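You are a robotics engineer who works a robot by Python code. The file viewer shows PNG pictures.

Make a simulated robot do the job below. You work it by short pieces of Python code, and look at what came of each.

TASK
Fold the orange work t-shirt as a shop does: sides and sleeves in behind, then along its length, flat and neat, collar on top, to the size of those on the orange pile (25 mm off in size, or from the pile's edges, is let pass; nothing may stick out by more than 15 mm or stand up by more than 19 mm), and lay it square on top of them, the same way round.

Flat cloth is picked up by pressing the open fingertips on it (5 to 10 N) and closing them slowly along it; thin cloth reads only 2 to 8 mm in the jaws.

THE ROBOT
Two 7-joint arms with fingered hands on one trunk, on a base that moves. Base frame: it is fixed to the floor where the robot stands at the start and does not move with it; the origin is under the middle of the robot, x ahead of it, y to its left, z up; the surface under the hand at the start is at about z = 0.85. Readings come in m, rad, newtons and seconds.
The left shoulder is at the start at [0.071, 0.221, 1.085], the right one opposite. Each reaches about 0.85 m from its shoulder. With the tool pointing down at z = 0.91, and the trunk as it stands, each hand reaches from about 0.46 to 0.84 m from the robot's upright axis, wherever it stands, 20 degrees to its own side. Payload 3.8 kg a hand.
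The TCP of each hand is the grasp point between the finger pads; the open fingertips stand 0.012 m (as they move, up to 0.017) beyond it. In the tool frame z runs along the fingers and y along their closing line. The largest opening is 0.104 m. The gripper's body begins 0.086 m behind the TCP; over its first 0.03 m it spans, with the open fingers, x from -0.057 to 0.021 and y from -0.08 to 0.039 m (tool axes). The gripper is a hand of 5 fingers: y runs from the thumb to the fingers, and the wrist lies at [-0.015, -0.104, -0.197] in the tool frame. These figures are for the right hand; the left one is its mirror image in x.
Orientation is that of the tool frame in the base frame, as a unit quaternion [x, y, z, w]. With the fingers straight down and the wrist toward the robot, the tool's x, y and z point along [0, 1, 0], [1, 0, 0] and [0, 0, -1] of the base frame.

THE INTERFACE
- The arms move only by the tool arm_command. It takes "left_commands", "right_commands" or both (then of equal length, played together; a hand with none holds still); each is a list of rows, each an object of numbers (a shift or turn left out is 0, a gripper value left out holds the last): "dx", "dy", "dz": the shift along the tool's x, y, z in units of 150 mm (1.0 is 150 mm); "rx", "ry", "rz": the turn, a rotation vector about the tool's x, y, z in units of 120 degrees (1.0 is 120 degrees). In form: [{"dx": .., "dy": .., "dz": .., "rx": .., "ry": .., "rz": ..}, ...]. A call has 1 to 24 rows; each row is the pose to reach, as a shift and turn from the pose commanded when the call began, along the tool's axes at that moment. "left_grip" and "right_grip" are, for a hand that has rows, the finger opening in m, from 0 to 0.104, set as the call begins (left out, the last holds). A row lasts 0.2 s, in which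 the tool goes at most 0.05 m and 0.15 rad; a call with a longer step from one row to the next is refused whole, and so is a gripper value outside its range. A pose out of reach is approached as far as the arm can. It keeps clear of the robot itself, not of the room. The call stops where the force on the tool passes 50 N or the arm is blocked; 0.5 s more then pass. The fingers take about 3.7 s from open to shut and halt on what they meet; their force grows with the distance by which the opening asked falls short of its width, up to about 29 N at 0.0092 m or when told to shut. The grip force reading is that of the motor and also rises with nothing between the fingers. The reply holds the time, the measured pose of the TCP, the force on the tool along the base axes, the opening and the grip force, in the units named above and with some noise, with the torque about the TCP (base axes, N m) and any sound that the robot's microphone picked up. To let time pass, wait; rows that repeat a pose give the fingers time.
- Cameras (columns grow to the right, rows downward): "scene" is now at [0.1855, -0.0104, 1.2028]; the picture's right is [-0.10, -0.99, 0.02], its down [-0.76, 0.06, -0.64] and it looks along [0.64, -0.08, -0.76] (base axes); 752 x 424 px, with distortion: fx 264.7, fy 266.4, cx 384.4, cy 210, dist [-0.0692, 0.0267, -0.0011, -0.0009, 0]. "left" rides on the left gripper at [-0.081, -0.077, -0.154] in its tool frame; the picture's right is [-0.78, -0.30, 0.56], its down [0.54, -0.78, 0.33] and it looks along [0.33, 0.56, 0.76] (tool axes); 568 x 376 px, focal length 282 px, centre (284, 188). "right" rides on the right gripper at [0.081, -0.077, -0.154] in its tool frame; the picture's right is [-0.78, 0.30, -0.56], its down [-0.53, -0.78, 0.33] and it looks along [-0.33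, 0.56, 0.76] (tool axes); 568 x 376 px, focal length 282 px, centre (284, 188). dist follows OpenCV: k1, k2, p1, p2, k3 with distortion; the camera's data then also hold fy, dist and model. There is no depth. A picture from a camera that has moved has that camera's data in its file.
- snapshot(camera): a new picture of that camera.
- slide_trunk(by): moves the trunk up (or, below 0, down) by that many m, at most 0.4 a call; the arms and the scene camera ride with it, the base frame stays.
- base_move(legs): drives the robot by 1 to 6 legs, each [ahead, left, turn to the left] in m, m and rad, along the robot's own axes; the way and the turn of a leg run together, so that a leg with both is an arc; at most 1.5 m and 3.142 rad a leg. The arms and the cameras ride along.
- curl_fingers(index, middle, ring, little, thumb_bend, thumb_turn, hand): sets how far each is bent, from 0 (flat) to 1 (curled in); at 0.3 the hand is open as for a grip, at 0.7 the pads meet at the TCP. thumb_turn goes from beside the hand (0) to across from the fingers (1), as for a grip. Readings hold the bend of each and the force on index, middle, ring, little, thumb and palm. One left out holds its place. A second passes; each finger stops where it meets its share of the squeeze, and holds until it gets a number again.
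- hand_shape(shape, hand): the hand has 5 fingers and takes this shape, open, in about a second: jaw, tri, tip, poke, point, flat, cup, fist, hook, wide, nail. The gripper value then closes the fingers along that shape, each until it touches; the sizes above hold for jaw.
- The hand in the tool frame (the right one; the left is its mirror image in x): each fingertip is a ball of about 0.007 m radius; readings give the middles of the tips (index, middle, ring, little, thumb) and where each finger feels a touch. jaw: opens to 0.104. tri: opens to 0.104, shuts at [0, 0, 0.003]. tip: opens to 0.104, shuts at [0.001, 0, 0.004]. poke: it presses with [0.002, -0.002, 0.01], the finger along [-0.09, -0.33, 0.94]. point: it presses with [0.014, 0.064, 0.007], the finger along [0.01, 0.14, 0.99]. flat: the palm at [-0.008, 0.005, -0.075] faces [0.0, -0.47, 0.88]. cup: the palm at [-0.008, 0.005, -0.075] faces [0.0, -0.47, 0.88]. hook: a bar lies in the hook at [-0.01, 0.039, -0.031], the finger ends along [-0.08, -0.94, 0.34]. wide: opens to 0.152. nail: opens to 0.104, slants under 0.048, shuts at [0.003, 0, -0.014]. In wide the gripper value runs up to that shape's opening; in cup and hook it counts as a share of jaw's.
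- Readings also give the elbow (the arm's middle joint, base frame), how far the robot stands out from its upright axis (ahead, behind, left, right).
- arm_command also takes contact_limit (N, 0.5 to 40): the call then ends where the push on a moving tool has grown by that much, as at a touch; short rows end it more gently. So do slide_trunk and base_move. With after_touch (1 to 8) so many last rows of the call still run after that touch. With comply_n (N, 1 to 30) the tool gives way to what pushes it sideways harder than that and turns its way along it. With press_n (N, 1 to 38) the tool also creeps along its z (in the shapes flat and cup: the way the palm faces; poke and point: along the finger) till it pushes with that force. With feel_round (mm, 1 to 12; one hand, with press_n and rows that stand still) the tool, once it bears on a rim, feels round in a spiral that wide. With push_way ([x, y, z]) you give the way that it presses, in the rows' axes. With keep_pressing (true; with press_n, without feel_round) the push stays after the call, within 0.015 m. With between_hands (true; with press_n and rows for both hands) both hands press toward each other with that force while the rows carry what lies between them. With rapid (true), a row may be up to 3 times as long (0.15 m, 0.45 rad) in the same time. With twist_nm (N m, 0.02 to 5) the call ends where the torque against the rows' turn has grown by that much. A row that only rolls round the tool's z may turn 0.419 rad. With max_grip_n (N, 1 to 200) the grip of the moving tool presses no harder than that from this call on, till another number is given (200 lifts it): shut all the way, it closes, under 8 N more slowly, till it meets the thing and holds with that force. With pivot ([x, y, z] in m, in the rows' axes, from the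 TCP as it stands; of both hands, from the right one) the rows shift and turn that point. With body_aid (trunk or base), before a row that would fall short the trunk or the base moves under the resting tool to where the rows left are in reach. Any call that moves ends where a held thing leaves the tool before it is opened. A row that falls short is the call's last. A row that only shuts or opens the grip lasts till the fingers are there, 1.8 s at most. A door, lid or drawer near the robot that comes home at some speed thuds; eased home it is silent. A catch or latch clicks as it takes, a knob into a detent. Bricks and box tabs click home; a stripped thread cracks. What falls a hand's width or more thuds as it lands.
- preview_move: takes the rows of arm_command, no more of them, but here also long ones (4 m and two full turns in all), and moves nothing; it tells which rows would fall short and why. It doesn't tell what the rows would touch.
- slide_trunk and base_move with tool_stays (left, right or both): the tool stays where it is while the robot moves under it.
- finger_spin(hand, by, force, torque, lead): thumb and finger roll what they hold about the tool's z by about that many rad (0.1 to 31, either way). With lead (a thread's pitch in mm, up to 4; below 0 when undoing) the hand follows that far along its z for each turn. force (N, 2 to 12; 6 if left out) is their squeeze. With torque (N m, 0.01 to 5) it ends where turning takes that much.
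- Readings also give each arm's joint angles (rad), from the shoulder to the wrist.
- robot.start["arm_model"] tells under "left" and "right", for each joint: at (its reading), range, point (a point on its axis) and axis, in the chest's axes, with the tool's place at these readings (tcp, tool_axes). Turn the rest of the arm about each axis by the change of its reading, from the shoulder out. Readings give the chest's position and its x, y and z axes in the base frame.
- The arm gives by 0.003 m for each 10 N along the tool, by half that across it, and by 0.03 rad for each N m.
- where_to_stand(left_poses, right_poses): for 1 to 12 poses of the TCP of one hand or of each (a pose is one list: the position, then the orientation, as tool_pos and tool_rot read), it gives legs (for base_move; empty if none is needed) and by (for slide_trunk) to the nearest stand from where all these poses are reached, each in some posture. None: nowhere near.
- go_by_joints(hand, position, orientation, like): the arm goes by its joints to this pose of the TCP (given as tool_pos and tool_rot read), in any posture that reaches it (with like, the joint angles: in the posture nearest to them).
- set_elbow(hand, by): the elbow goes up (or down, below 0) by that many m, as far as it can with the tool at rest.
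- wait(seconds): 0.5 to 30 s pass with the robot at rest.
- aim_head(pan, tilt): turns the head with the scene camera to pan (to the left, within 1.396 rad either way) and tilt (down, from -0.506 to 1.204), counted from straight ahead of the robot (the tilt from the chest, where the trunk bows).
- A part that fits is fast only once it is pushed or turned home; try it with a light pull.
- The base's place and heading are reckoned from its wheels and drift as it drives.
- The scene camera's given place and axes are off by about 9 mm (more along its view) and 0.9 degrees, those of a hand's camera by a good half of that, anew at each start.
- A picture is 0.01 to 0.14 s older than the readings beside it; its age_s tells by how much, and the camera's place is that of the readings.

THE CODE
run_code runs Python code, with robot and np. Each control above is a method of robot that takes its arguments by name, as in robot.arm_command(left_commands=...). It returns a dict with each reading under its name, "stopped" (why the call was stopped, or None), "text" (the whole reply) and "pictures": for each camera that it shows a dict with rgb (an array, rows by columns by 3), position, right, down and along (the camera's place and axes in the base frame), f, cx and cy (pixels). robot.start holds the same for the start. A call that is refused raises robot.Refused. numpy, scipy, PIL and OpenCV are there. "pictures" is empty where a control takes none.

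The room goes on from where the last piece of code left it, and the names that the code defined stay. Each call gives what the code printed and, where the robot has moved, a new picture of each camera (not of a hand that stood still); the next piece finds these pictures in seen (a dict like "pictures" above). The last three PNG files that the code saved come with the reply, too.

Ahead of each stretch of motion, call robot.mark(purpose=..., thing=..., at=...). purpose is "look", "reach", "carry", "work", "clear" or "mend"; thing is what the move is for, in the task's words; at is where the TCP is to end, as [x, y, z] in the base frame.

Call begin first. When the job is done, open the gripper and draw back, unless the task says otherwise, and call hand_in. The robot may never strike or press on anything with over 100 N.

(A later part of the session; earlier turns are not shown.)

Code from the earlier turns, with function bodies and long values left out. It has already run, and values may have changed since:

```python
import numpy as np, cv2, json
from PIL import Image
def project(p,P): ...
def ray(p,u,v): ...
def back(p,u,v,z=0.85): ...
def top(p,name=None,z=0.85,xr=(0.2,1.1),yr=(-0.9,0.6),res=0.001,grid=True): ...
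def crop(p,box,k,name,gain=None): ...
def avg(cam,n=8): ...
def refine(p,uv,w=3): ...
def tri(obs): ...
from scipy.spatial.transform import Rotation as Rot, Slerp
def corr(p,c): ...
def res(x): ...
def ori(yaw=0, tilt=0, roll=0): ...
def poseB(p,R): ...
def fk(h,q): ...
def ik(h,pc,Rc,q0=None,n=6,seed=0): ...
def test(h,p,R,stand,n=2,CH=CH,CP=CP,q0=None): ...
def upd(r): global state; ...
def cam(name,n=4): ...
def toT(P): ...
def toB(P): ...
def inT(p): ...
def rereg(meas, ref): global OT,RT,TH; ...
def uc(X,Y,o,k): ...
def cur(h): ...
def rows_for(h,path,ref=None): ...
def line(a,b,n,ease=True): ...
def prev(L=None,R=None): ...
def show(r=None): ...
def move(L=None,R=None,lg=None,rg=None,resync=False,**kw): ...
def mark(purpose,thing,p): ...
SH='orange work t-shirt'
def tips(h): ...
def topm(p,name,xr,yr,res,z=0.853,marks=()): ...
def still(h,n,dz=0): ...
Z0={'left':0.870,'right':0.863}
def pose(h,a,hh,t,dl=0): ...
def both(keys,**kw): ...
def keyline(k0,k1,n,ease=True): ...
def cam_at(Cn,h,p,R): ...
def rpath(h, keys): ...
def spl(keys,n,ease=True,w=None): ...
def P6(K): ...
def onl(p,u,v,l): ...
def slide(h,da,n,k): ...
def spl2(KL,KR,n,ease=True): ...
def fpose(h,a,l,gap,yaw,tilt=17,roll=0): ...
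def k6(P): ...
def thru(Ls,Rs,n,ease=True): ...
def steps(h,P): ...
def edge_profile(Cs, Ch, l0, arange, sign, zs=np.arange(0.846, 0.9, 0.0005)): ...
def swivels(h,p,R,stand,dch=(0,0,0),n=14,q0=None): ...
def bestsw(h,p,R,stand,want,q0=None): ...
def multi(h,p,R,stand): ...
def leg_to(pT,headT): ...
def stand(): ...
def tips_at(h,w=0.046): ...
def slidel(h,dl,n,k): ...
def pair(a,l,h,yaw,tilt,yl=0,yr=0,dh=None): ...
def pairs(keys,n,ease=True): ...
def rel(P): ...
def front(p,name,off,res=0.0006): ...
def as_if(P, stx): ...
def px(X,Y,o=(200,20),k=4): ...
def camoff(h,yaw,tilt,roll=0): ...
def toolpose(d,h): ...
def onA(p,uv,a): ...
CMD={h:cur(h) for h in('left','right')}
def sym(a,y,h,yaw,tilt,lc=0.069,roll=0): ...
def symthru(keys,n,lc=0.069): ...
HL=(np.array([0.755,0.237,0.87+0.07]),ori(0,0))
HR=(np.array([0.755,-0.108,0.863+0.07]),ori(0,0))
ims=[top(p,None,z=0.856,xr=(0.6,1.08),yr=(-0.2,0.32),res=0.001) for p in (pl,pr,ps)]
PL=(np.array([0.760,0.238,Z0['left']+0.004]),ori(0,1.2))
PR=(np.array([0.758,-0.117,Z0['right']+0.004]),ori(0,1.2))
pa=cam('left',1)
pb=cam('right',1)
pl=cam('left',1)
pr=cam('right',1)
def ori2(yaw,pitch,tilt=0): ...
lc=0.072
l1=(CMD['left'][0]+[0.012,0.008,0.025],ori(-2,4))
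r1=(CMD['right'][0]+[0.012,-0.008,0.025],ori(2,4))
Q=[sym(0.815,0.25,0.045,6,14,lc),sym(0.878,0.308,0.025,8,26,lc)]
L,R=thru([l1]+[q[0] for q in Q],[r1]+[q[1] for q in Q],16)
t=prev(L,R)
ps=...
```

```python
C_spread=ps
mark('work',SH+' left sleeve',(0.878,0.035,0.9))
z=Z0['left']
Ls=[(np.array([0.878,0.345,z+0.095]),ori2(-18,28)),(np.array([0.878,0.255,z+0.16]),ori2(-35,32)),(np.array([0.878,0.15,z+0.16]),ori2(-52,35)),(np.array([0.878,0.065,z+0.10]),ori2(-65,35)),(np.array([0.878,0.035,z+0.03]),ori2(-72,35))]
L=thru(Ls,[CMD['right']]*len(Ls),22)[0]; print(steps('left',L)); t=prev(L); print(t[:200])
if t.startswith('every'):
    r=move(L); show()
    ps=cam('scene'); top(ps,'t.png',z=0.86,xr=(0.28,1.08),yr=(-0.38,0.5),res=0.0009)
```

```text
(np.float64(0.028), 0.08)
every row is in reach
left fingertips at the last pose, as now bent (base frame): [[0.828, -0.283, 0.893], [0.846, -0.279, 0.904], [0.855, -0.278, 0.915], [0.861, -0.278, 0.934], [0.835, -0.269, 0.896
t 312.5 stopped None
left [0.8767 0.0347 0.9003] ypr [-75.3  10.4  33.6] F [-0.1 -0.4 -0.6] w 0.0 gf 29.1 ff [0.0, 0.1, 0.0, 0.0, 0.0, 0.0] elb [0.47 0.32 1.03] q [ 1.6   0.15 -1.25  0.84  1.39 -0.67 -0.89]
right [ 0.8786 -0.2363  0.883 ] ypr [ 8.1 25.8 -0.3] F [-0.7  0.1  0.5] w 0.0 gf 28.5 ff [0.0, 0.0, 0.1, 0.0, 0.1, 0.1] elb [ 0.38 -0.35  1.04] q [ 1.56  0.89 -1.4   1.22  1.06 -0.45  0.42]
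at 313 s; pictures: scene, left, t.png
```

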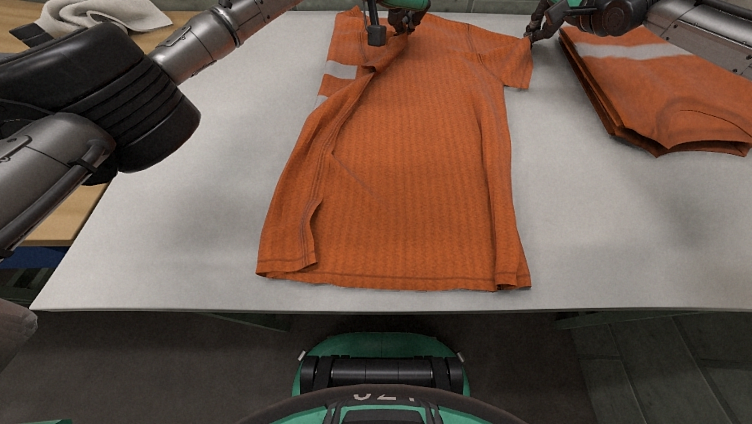

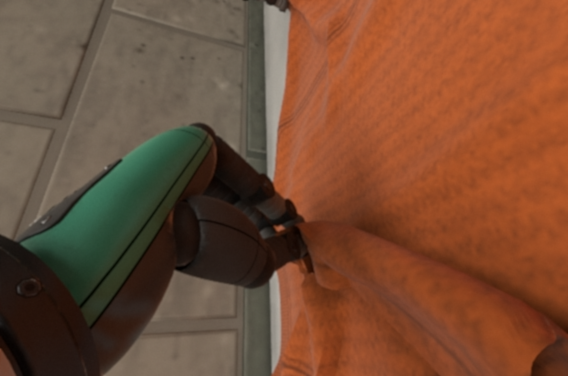

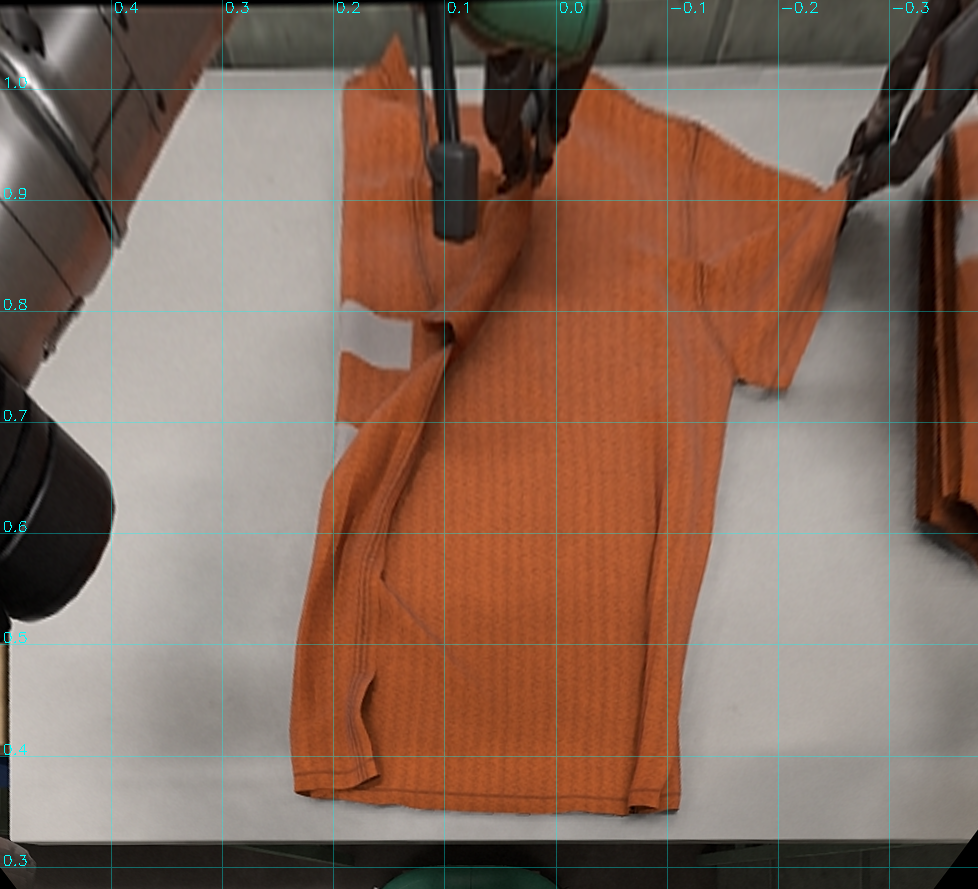

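```python
Ls=[(np.array([0.876,0.10,z+0.105]),ori2(-66,35)),(np.array([0.874,0.185,z+0.15]),ori2(-58,35)),(np.array([0.873,0.135,z+0.105]),ori2(-64,35)),(np.array([0.873,0.068,z+0.028]),ori2(-72,35))]
L=thru(Ls,[CMD['right']]*len(Ls),18)[0]; print(steps('left',L)); t=prev(L); print(t[:30])
if t.startswith('every'):
    r=move(L); show()
    ps=cam('scene'); top(ps,'t.png',z=0.86,xr=(0.28,1.08),yr=(-0.38,0.5),res=0.0009); crop(ps,(260,0,520,150),5,'s.png',gain=1.2)
```

```text
(np.float64(0.032), 0.048)
every row is in reach
left fin
t 316.5 stopped None
left [0.8717 0.0677 0.8982] ypr [-75.2  10.4  33.7] F [ 0.   0.  -0.3] w 0.0 gf 29.5 ff [0.1, 0.0, 0.0, 0.0, 0.0, 0.0] elb [0.46 0.35 1.03] q [ 1.57  0.26 -1.23  0.96  1.38 -0.68 -0.88]
right [ 0.8787 -0.2365  0.8827] ypr [ 8.1 25.7 -0.3] F [-0.5  0.2  0.2] w 0.0 gf 28.6 ff [0.1, 0.1, 0.0, 0.0, 0.1, 0.0] elb [ 0.38 -0.35  1.04] q [ 1.56  0.89 -1.4   1.22  1.06 -0.45  0.42]
at 317 s; pictures: scene, left, t.png, s.png
```

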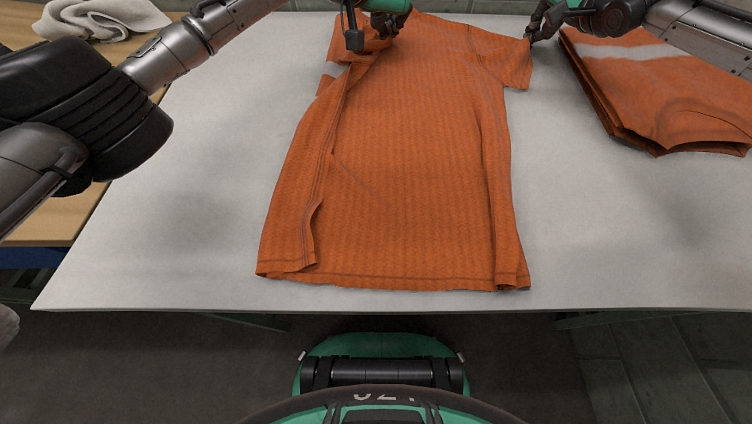

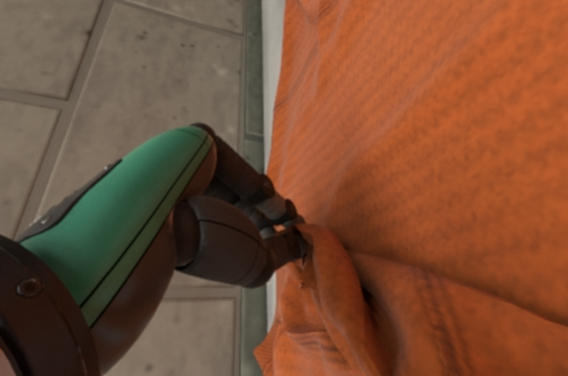

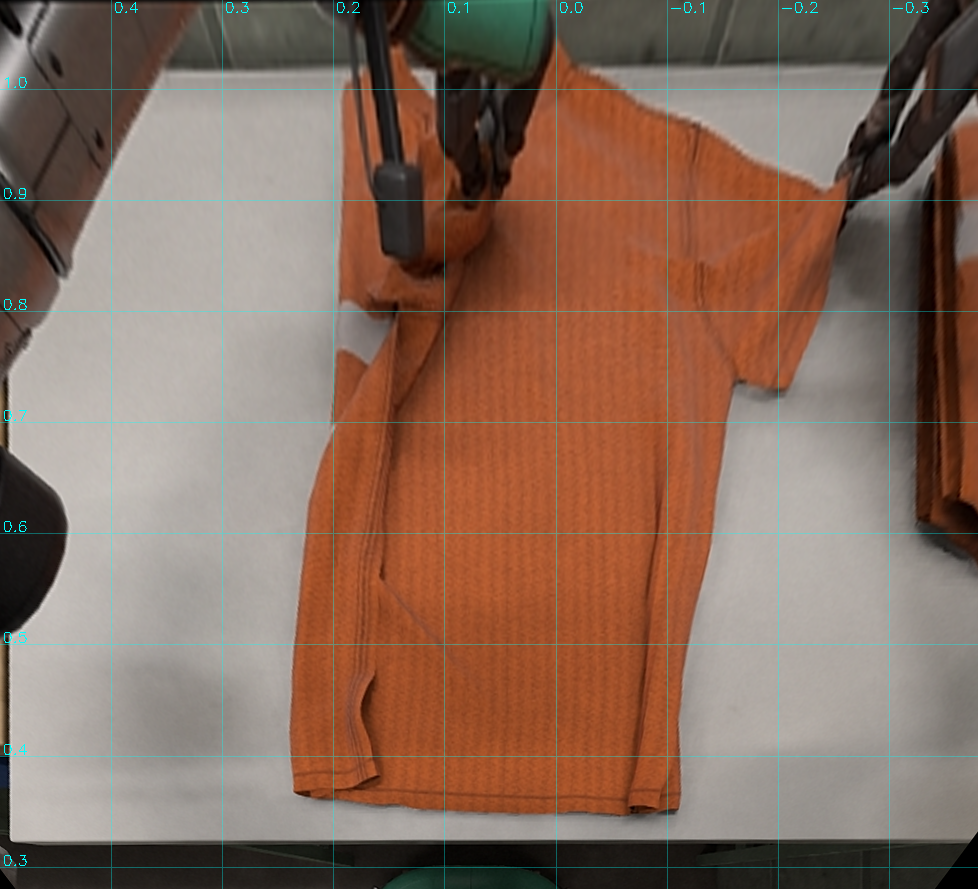

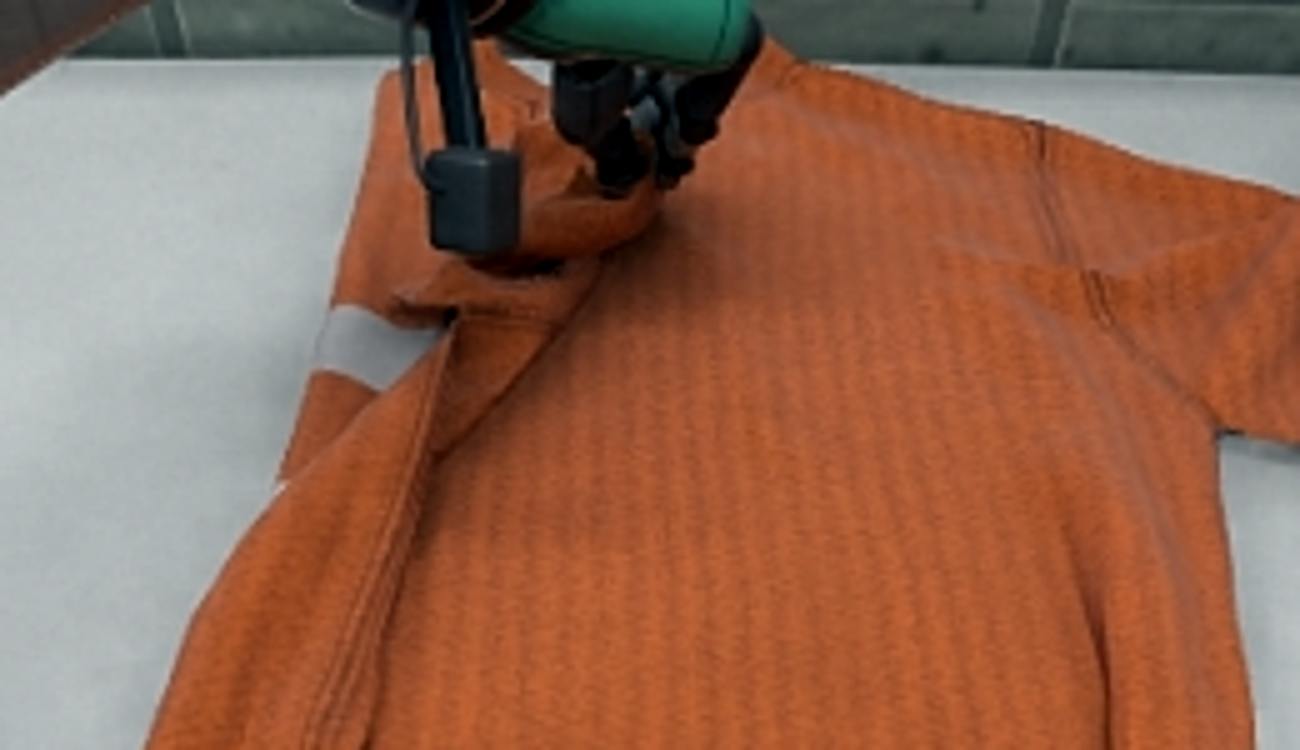

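```python
Ls=[(np.array([0.873,0.11,z+0.07]),ori2(-62,35)),(np.array([0.875,0.25,z+0.085]),ori2(-35,32)),(np.array([0.876,0.35,z+0.05]),ori2(-14,28)),(np.array([0.877,0.385,z+0.035]),ori(-8,26))]
L=thru(Ls,[CMD['right']]*len(Ls),15)[0]; print(steps('left',L)); t=prev(L); print(t[:30])
r=move(L)
Ls=[(np.array([0.877,0.35,z+0.06]),ori2(-14,28)),(np.array([0.877,0.25,z+0.07]),ori2(-35,32)),(np.array([0.877,0.14,z+0.06]),ori2(-58,35)),(np.array([0.877,0.06,z+0.04]),ori2(-70,35))]
L=thru(Ls,[CMD['right']]*len(Ls),17)[0]; print(steps('left',L)); t=prev(L); print(t[:30])
r=move(L); show()
ps=cam('scene'); top(ps,'t.png',z=0.86,xr=(0.28,1.08),yr=(-0.38,0.5),res=0.0009); crop(ps,(260,0,520,150),5,'s.png',gain=1.2)
```

```text
(np.float64(0.03), 0.098)
every row is in reach
left fin
(np.float64(0.024), 0.094)
every row is in reach
left fin
t 324.3 stopped None
left [0.8758 0.0594 0.91  ] ypr [-73.7  11.5  33.3] F [ 0.  -0.4 -0.7] w 0.0 gf 29.5 ff [0.0, 0.1, 0.0, 0.0, 0.1, 0.0] elb [0.47 0.34 1.03] q [ 1.61  0.24 -1.26  0.94  1.38 -0.67 -0.82]
right [ 0.8787 -0.2365  0.8826] ypr [ 8.1 25.7 -0.3] F [-0.5  0.2  0.3] w 0.0 gf 28.7 ff [0.1, 0.0, 0.1, 0.0, 0.1, 0.0] elb [ 0.38 -0.35  1.04] q [ 1.56  0.89 -1.4   1.22  1.06 -0.46  0.42]
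at 324 s; pictures: scene, left, t.png, s.png
```

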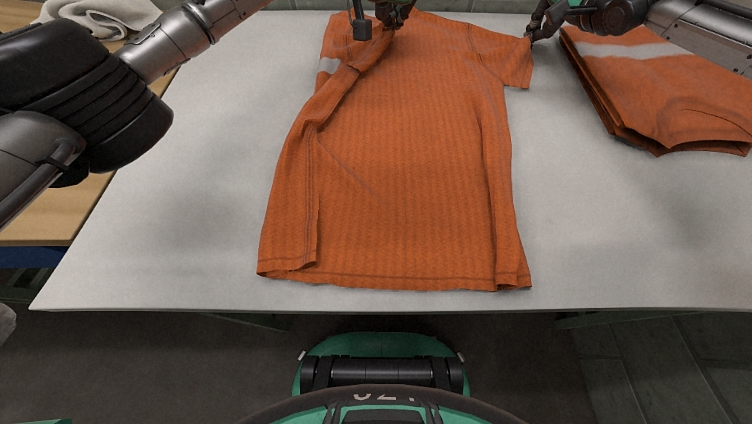

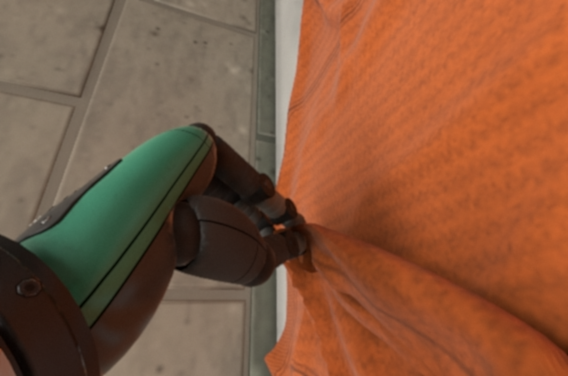

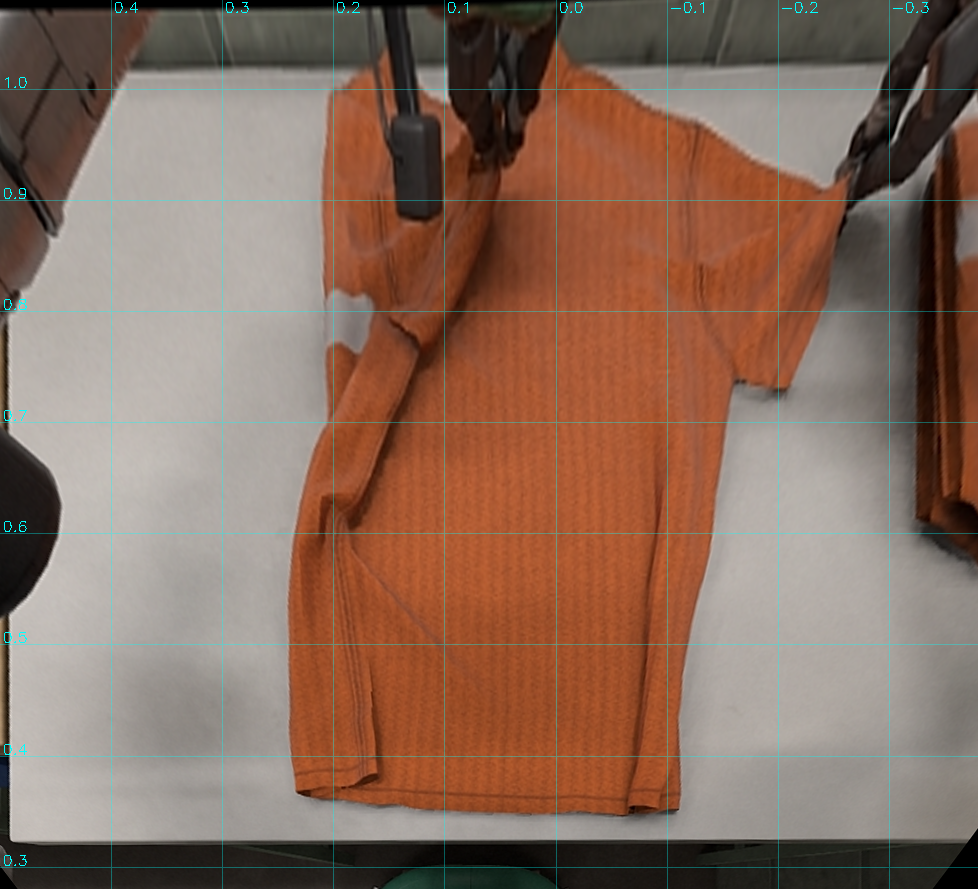

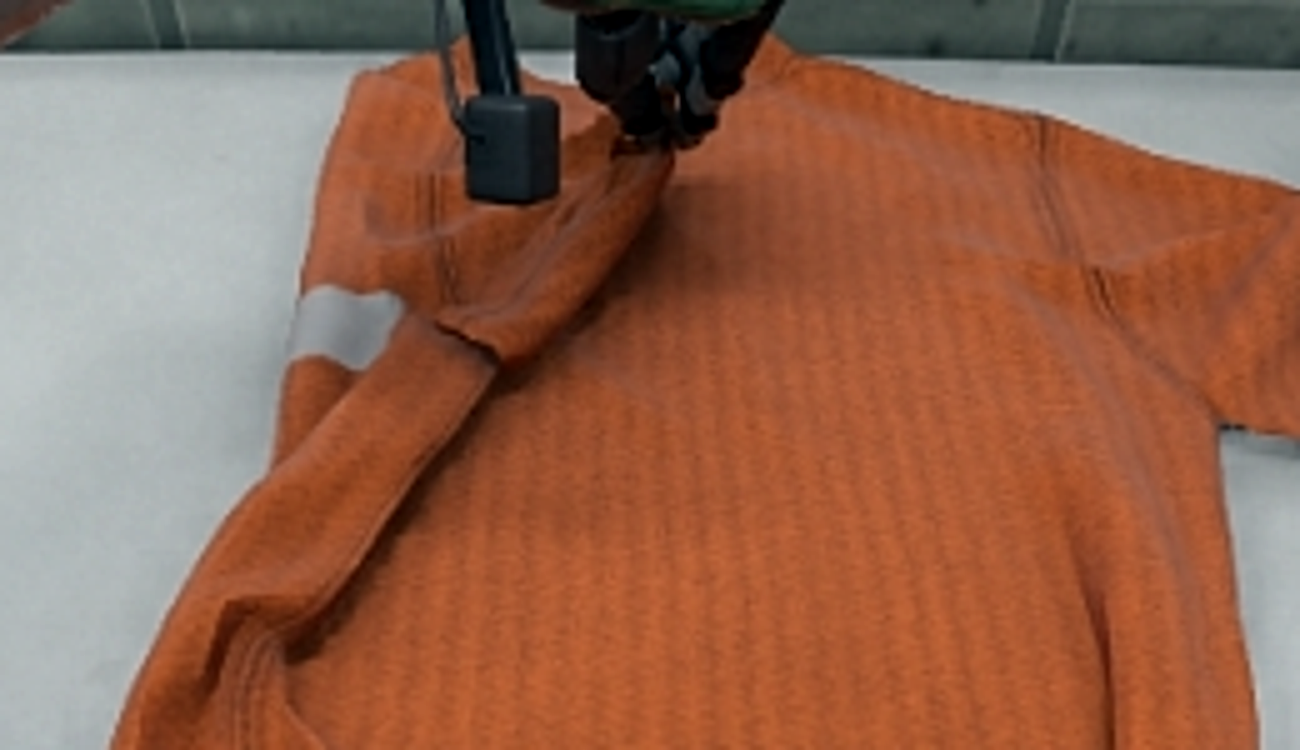

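```python
Ls=[(np.array([0.897,0.042,z+0.02]),ori2(-72,33))]
L=thru(Ls,[CMD['right']],5)[0]; print(prev(L)[:30]); r=move(L)
mark('clear',SH+' left sleeve',(0.76,0.30,1.0))
r=move(still('left',5),lg=0.035)
Ls=[(np.array([0.893,0.012,z+0.02]),ori2(-72,33)),(np.array([0.885,-0.008,z+0.04]),ori2(-70,33)),(np.array([0.865,0.02,z+0.11]),ori2(-58,28)),(np.array([0.80,0.16,z+0.16]),ori2(-35,15)),(np.array([0.72,0.27,z+0.16]),ori(-25,5))]
L=thru(Ls,[CMD['right']]*len(Ls),20)[0]; print(steps('left',L),prev(L)[:30]); r=move(L); show()
ps=cam('scene'); pl=cam('left'); top(ps,'t.png',z=0.86,xr=(0.28,1.08),yr=(-0.38,0.5),res=0.0009); crop(ps,(260,0,520,150),5,'s.png',gain=1.2)
```

```text
every row is in reach
left fin
(np.float64(0.029), 0.082) every row is in reach
left fin
t 332.3 stopped None
left [0.72   0.2709 1.0303] ypr [-25.3   4.8   0. ] F [ 0.2 -0.6 -0.3] w 0.0357 gf 0.0 ff [0.0, 0.0, 0.0, 0.0, 0.0, 0.0] elb [0.37 0.52 1.11] q [ 1.87  0.96 -1.29  1.68  1.45 -1.22  0.3 ]
right [ 0.8787 -0.2365  0.8826] ypr [ 8.1 25.7 -0.3] F [-0.6  0.2  0.6] w 0.0 gf 29.2 ff [0.1, 0.0, 0.0, 0.0, 0.0, 0.0] elb [ 0.38 -0.35  1.04] q [ 1.56  0.89 -1.4   1.22  1.06 -0.45  0.42]
at 332 s; pictures: scene, left, t.png, s.png
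```

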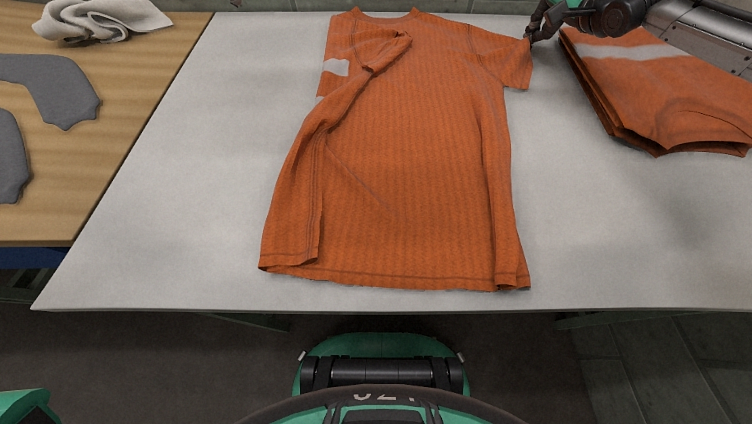

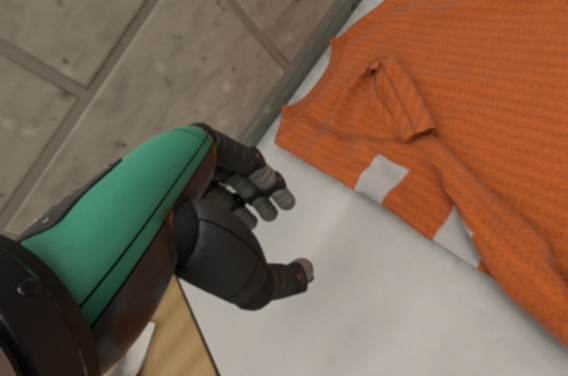

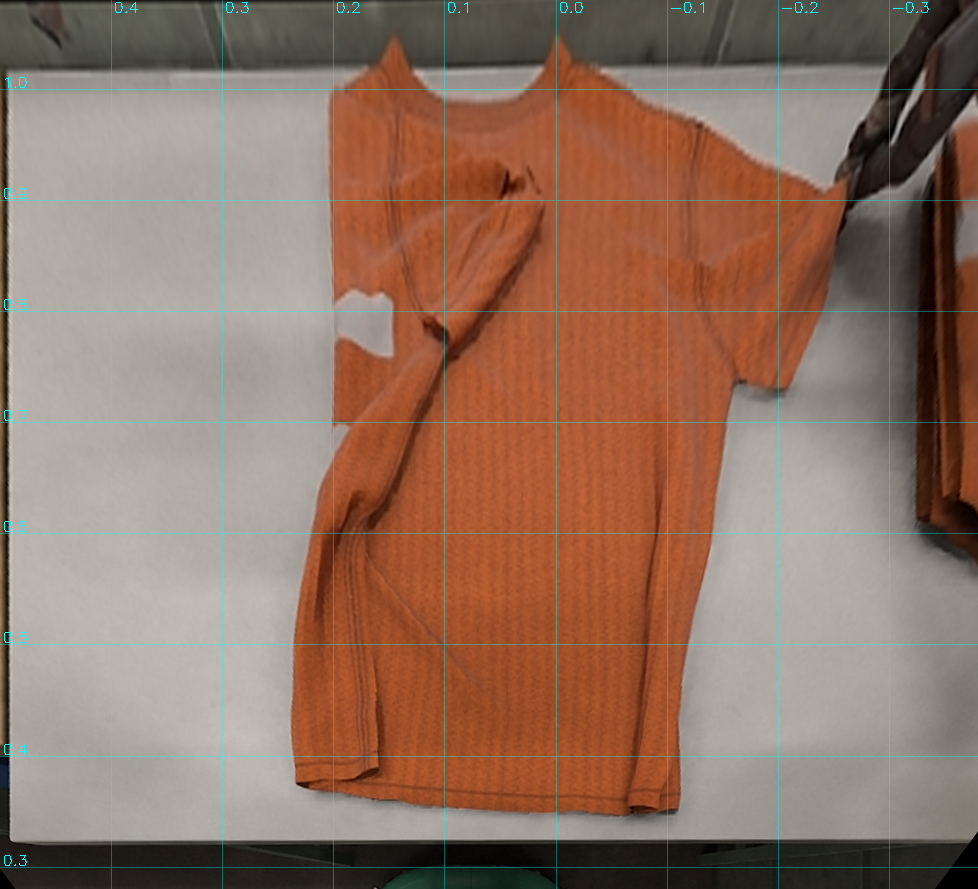

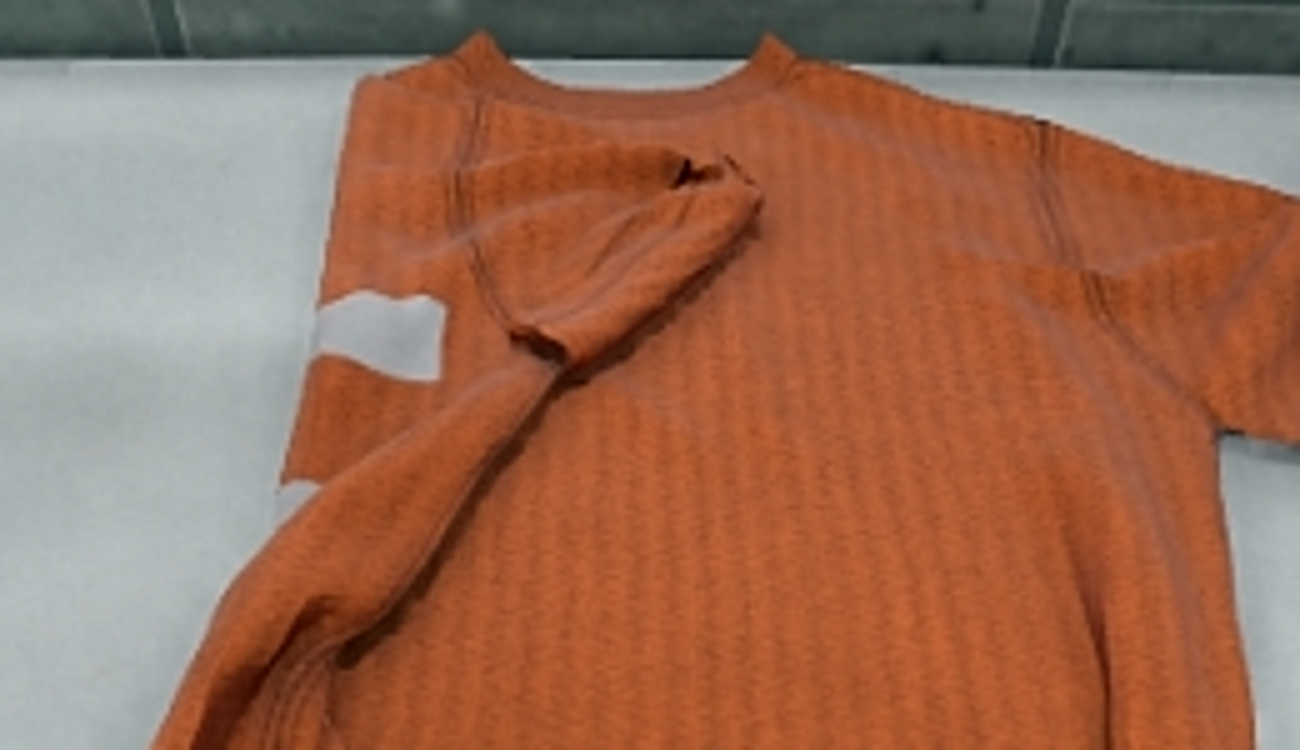

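```python
mark('work',SH+' right sleeve',(0.89,0.075,0.89))
zr=Z0['right']
Rs=[(np.array([0.878,-0.205,zr+0.08]),ori2(18,28)),(np.array([0.878,-0.13,zr+0.128]),ori2(35,32)),(np.array([0.88,-0.04,zr+0.128]),ori2(52,35)),(np.array([0.884,0.035,zr+0.085]),ori2(65,35)),(np.array([0.888,0.064,zr+0.035]),ori2(72,35))]
R=thru([CMD['left']]*len(Rs),Rs,22)[1]; print(steps('right',R)); t=prev(None,R); print(t[:200])
if t.startswith('every'):
    r=move(None,R); show()
    ps=cam('scene'); top(ps,'t.png',z=0.86,xr=(0.28,1.08),yr=(-0.38,0.5),res=0.0009); crop(ps,(260,0,520,150),5,'s.png',gain=1.2)
```

```text
(np.float64(0.023), 0.076)
every row is in reach
right fingertips at the last pose, as now bent (base frame): [[0.854, -0.248, 0.892], [0.857, -0.263, 0.901], [0.869, -0.271, 0.914], [0.873, -0.276, 0.932], [0.85, -0.26, 0.897]
t 337.0 stopped None
left [0.7201 0.2711 1.0304] ypr [-25.3   4.8   0. ] F [-0.  -0.5 -0.4] w 0.0357 gf 0.1 ff [0.1, 0.1, 0.0, 0.0, 0.0, 0.0] elb [0.37 0.52 1.11] q [ 1.87  0.96 -1.29  1.68  1.45 -1.22  0.3 ]
right [0.8874 0.0647 0.8997] ypr [ 75.1  10.4 -33.8] F [-0.6 -0.3  0.4] w 0.0 gf 29.7 ff [0.0, 0.1, 0.0, 0.1, 0.1, 0.1] elb [ 0.47 -0.19  1.04] q [ 1.63  0.27 -1.34  0.86  1.59 -0.64 -1.02]
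at 337 s; pictures: scene, right, t.png, s.png
```

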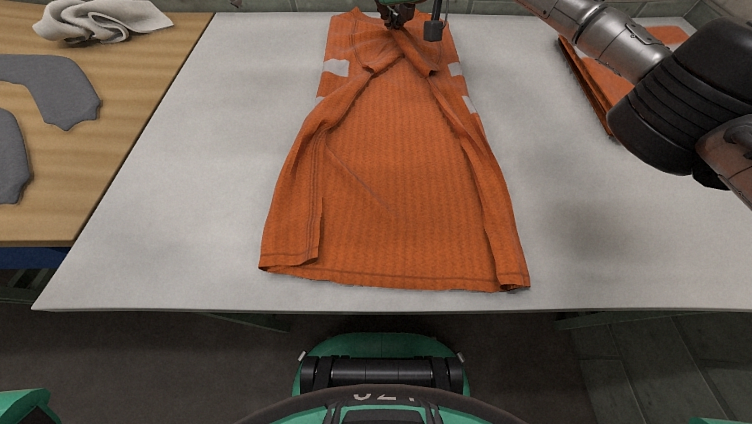

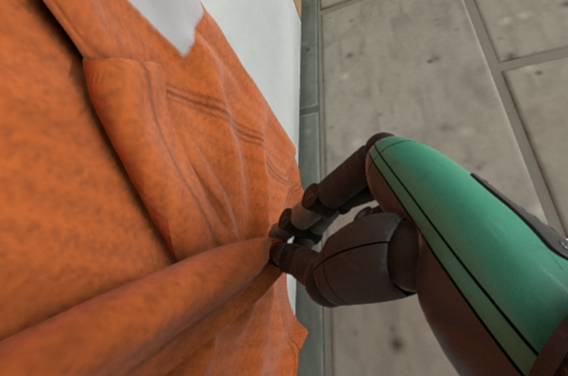

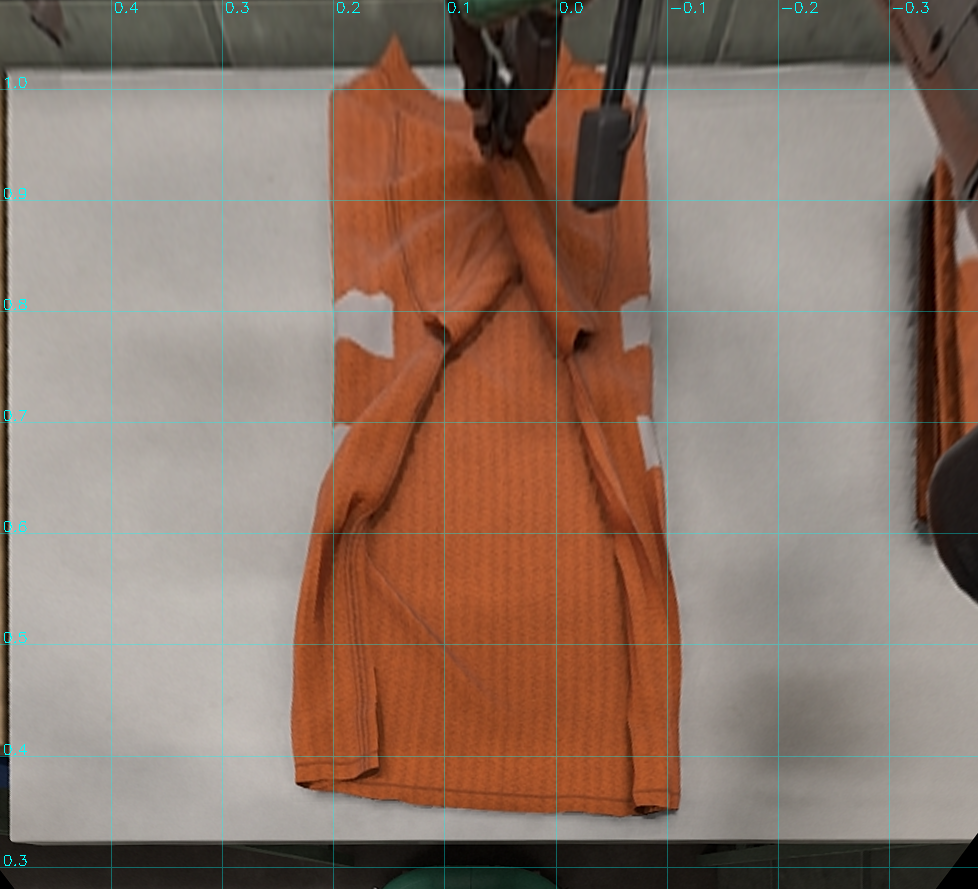

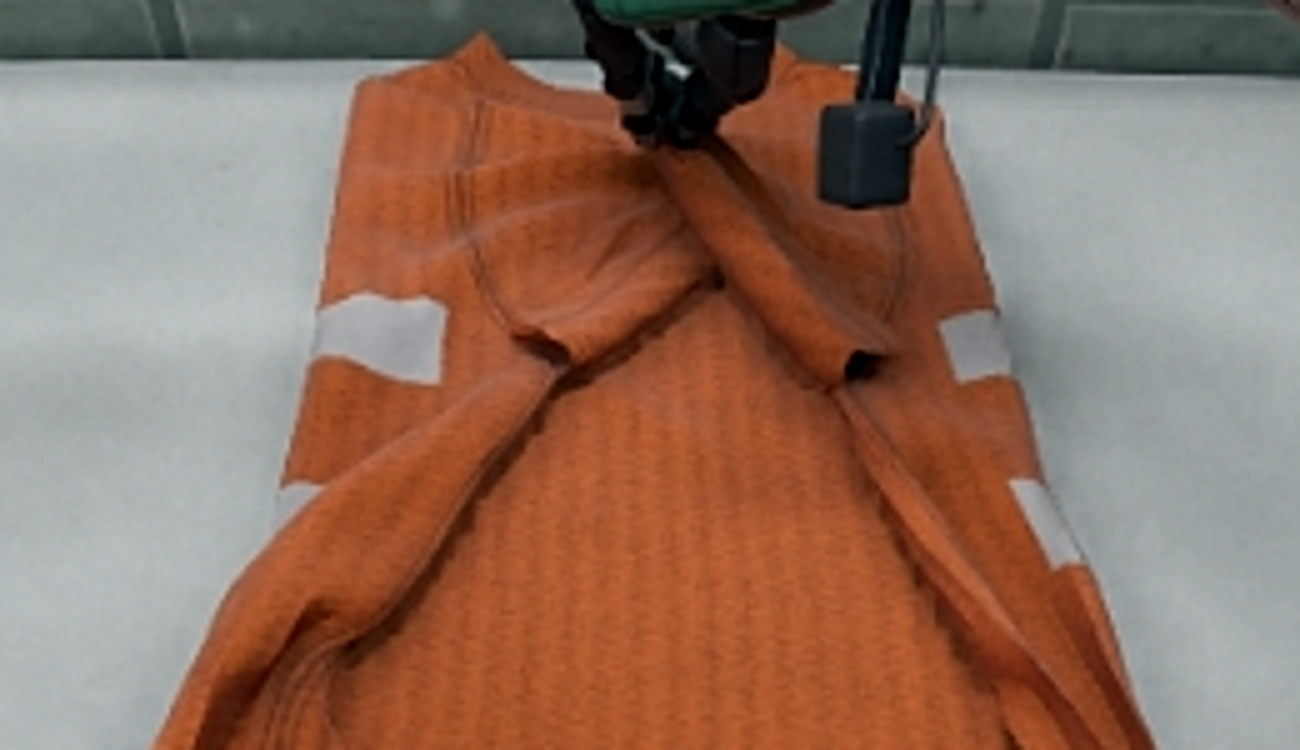

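```python
Rs=[(np.array([0.896,0.098,zr+0.026]),ori2(72,33))]
R=thru([CMD['left']],Rs,6)[1]; print(prev(None,R)[:30]); r=move(None,R)
mark('clear',SH+' right sleeve',(0.70,-0.1,1.0))
r=move(None,still('right',5),rg=0.035)
Rs=[(np.array([0.892,0.122,zr+0.028]),ori2(72,33)),(np.array([0.882,0.135,zr+0.055]),ori2(70,33)),(np.array([0.855,0.10,zr+0.12]),ori2(58,28)),(np.array([0.79,-0.03,zr+0.16]),ori2(38,15)),(np.array([0.72,-0.125,zr+0.16]),ori(25,5))]
R=thru([CMD['left']]*len(Rs),Rs,19)[1]; print(steps('right',R),prev(None,R)[:30]); r=move(None,R); show()
ps=cam('scene',8); pl=cam('left'); pr=cam('right'); top(ps,'t.png',z=0.86,xr=(0.28,1.08),yr=(-0.2,0.35),res=0.0007); crop(ps,(240,0,540,300),4,'s.png',gain=1.3)
```

```text
every row is in reach
right fi
(np.float64(0.028), 0.078) every row is in reach
right fi
t 344.8 stopped None
left [0.7199 0.2709 1.0305] ypr [-25.3   4.8   0. ] F [-0.2 -0.3 -0.3] w 0.0357 gf 0.0 ff [0.0, 0.0, 0.1, 0.0, 0.1, 0.0] elb [0.37 0.52 1.11] q [ 1.87  0.96 -1.29  1.68  1.45 -1.22  0.3 ]
right [ 0.7191 -0.1258  1.0227] ypr [24.9  5.4  0.1] F [ 0.3 -0.2  0.7] w 0.0348 gf 0.0 ff [0.0, 0.1, 0.1, 0.0, 0.0, 0.0] elb [ 0.36 -0.37  1.12] q [ 1.98  1.01 -1.44  1.7   1.51 -1.13  0.3 ]
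at 345 s; pictures: scene, right, t.png, s.png
```

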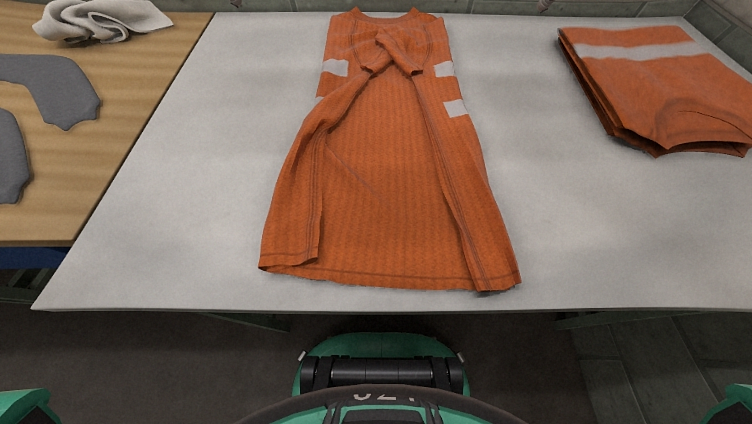

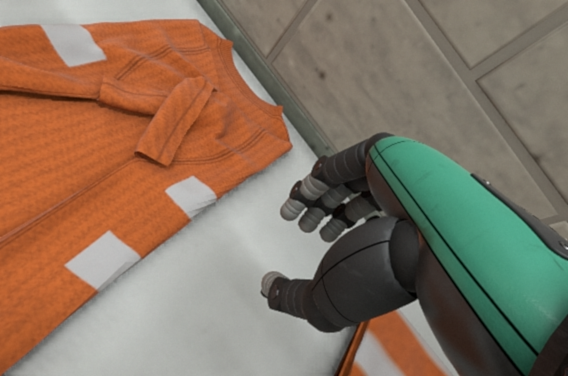

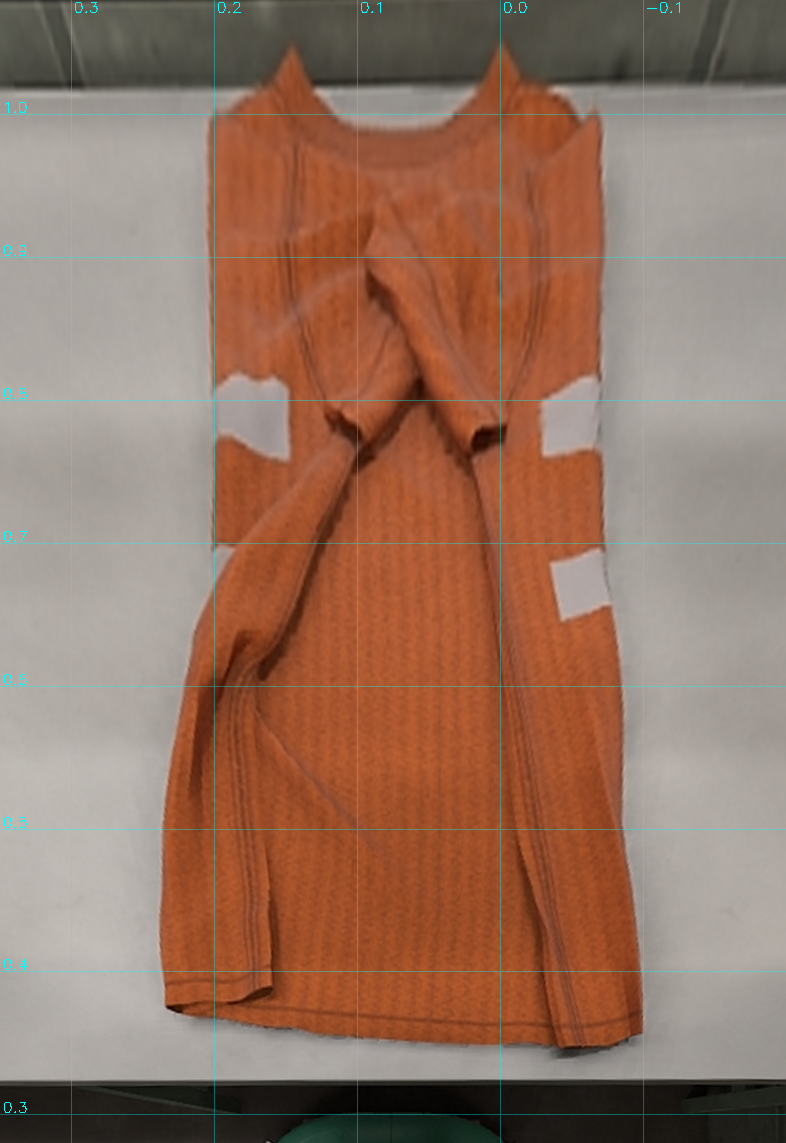

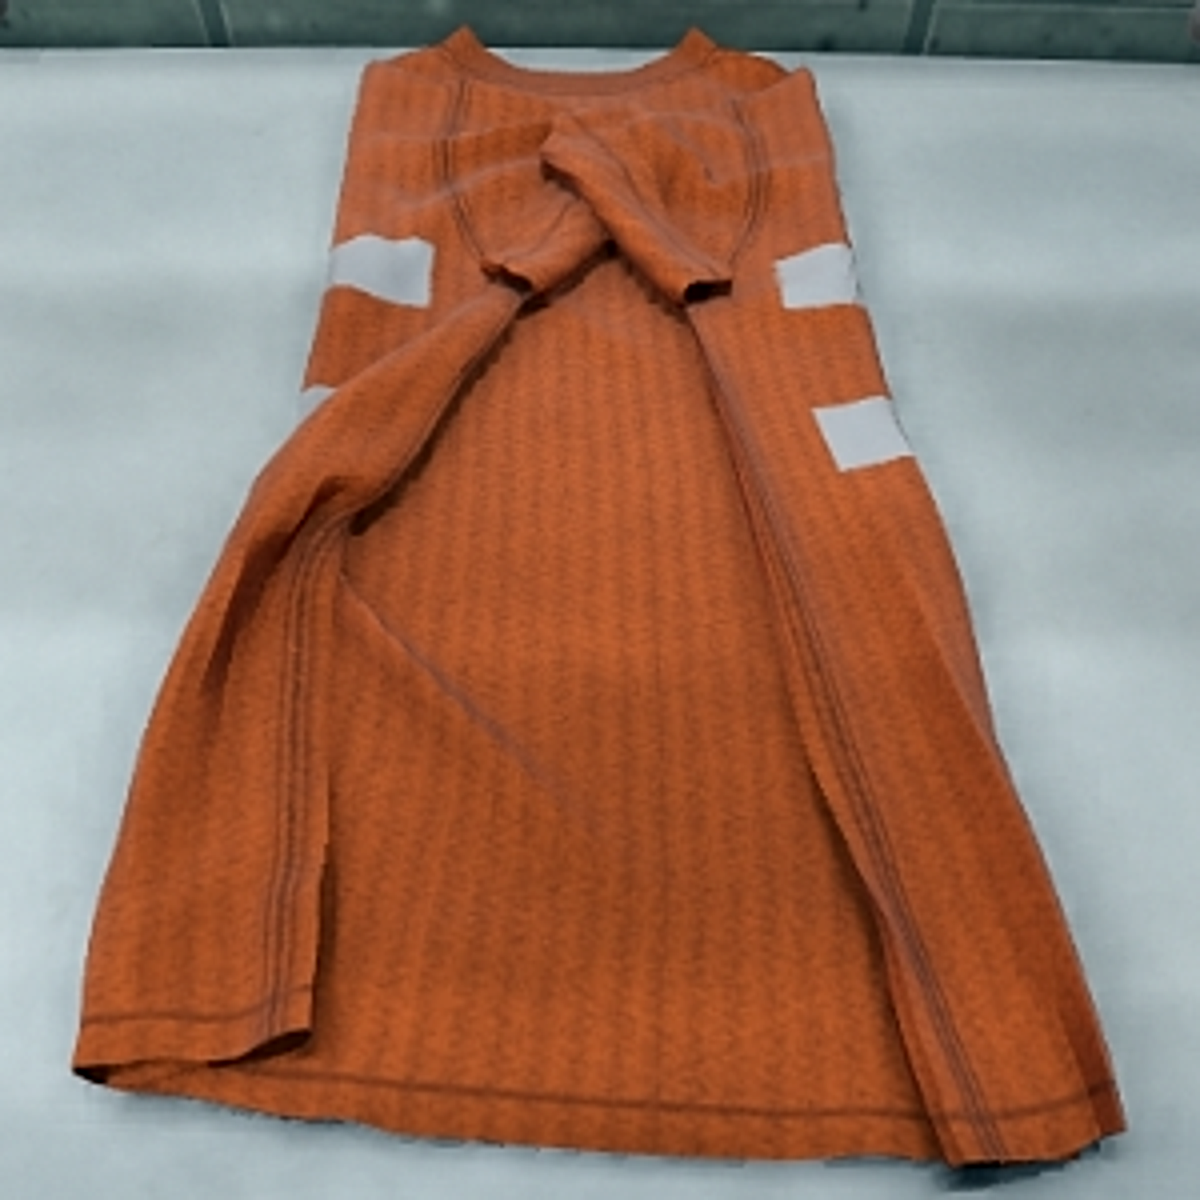

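```python
def sweep(pA,pB,xr,yr,zs,res=0.001,win=9):
    # plane sweep: height of best match between two pictures
    def g(p,z):
        im=top(p,None,z=z,xr=xr,yr=yr,res=res,grid=False).astype('f4'); v=np.log(im.sum(2)+10); m=(im.sum(2)>0)
        v=cv2.GaussianBlur(v,(0,0),1.0)-cv2.GaussianBlur(v,(0,0),5); return v,m
    S=[]
    for z in zs:
        a,ma=g(pA,z); b,mb=g(pB,z); f=lambda x:cv2.GaussianBlur(x,(0,0),win)
        S.append(f(a*b)/np.sqrt(f(a*a)*f(b*b)+1e-12)*(ma&mb))
    S=np.array(S); return zs[S.argmax(0)],S.max(0)
def hmap(Z,C,xr,yr,name,lo,hi,thr=0.45,k=2,res=0.001):
    v=np.clip((Z-lo)/(hi-lo),0,1); im=cv2.applyColorMap((v*255).astype('u1'),cv2.COLORMAP_TURBO)[...,::-1].copy(); im[C<thr]=60
    im=cv2.resize(im,None,fx=k,fy=k,interpolation=cv2.INTER_NEAREST)
    for a in np.arange(np.ceil(xr[0]*50)/50,xr[1],0.02):
        for l in np.arange(np.ceil(yr[0]*50)/50,yr[1],0.02):
            i=int((xr[1]-a)/res); j=int((yr[1]-l)/res)
            if i<Z.shape[0] and j<Z.shape[1] and C[i,j]>thr: cv2.putText(im,f'{(Z[i,j]-0.85)*1000:.0f}',(j*k-8,i*k+4),0,0.4,(0,0,0),1)
    if name: Image.fromarray(im).save(name)
    return im
pl=cam('left',10); pr=cam('right',10)
xr=(0.62,1.03); yr=(-0.1,0.23); zs=np.arange(0.844,0.90,0.001)
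Z,C=sweep(pl,pr,xr,yr,zs,win=6)
a=hmap(Z,C,xr,yr,None,0.85,0.89,thr=0.35)
b=cv2.resize(top(pr,None,z=0.862,xr=xr,yr=yr,res=0.001),(a.shape[1],a.shape[0])); c=cv2.resize(top(pl,None,z=0.862,xr=xr,yr=yr,res=0.001),(a.shape[1],a.shape[0]))
Image.fromarray(np.hstack([a,c,b])).save('t.png')
```

```text
at 345 s; pictures: t.png
```

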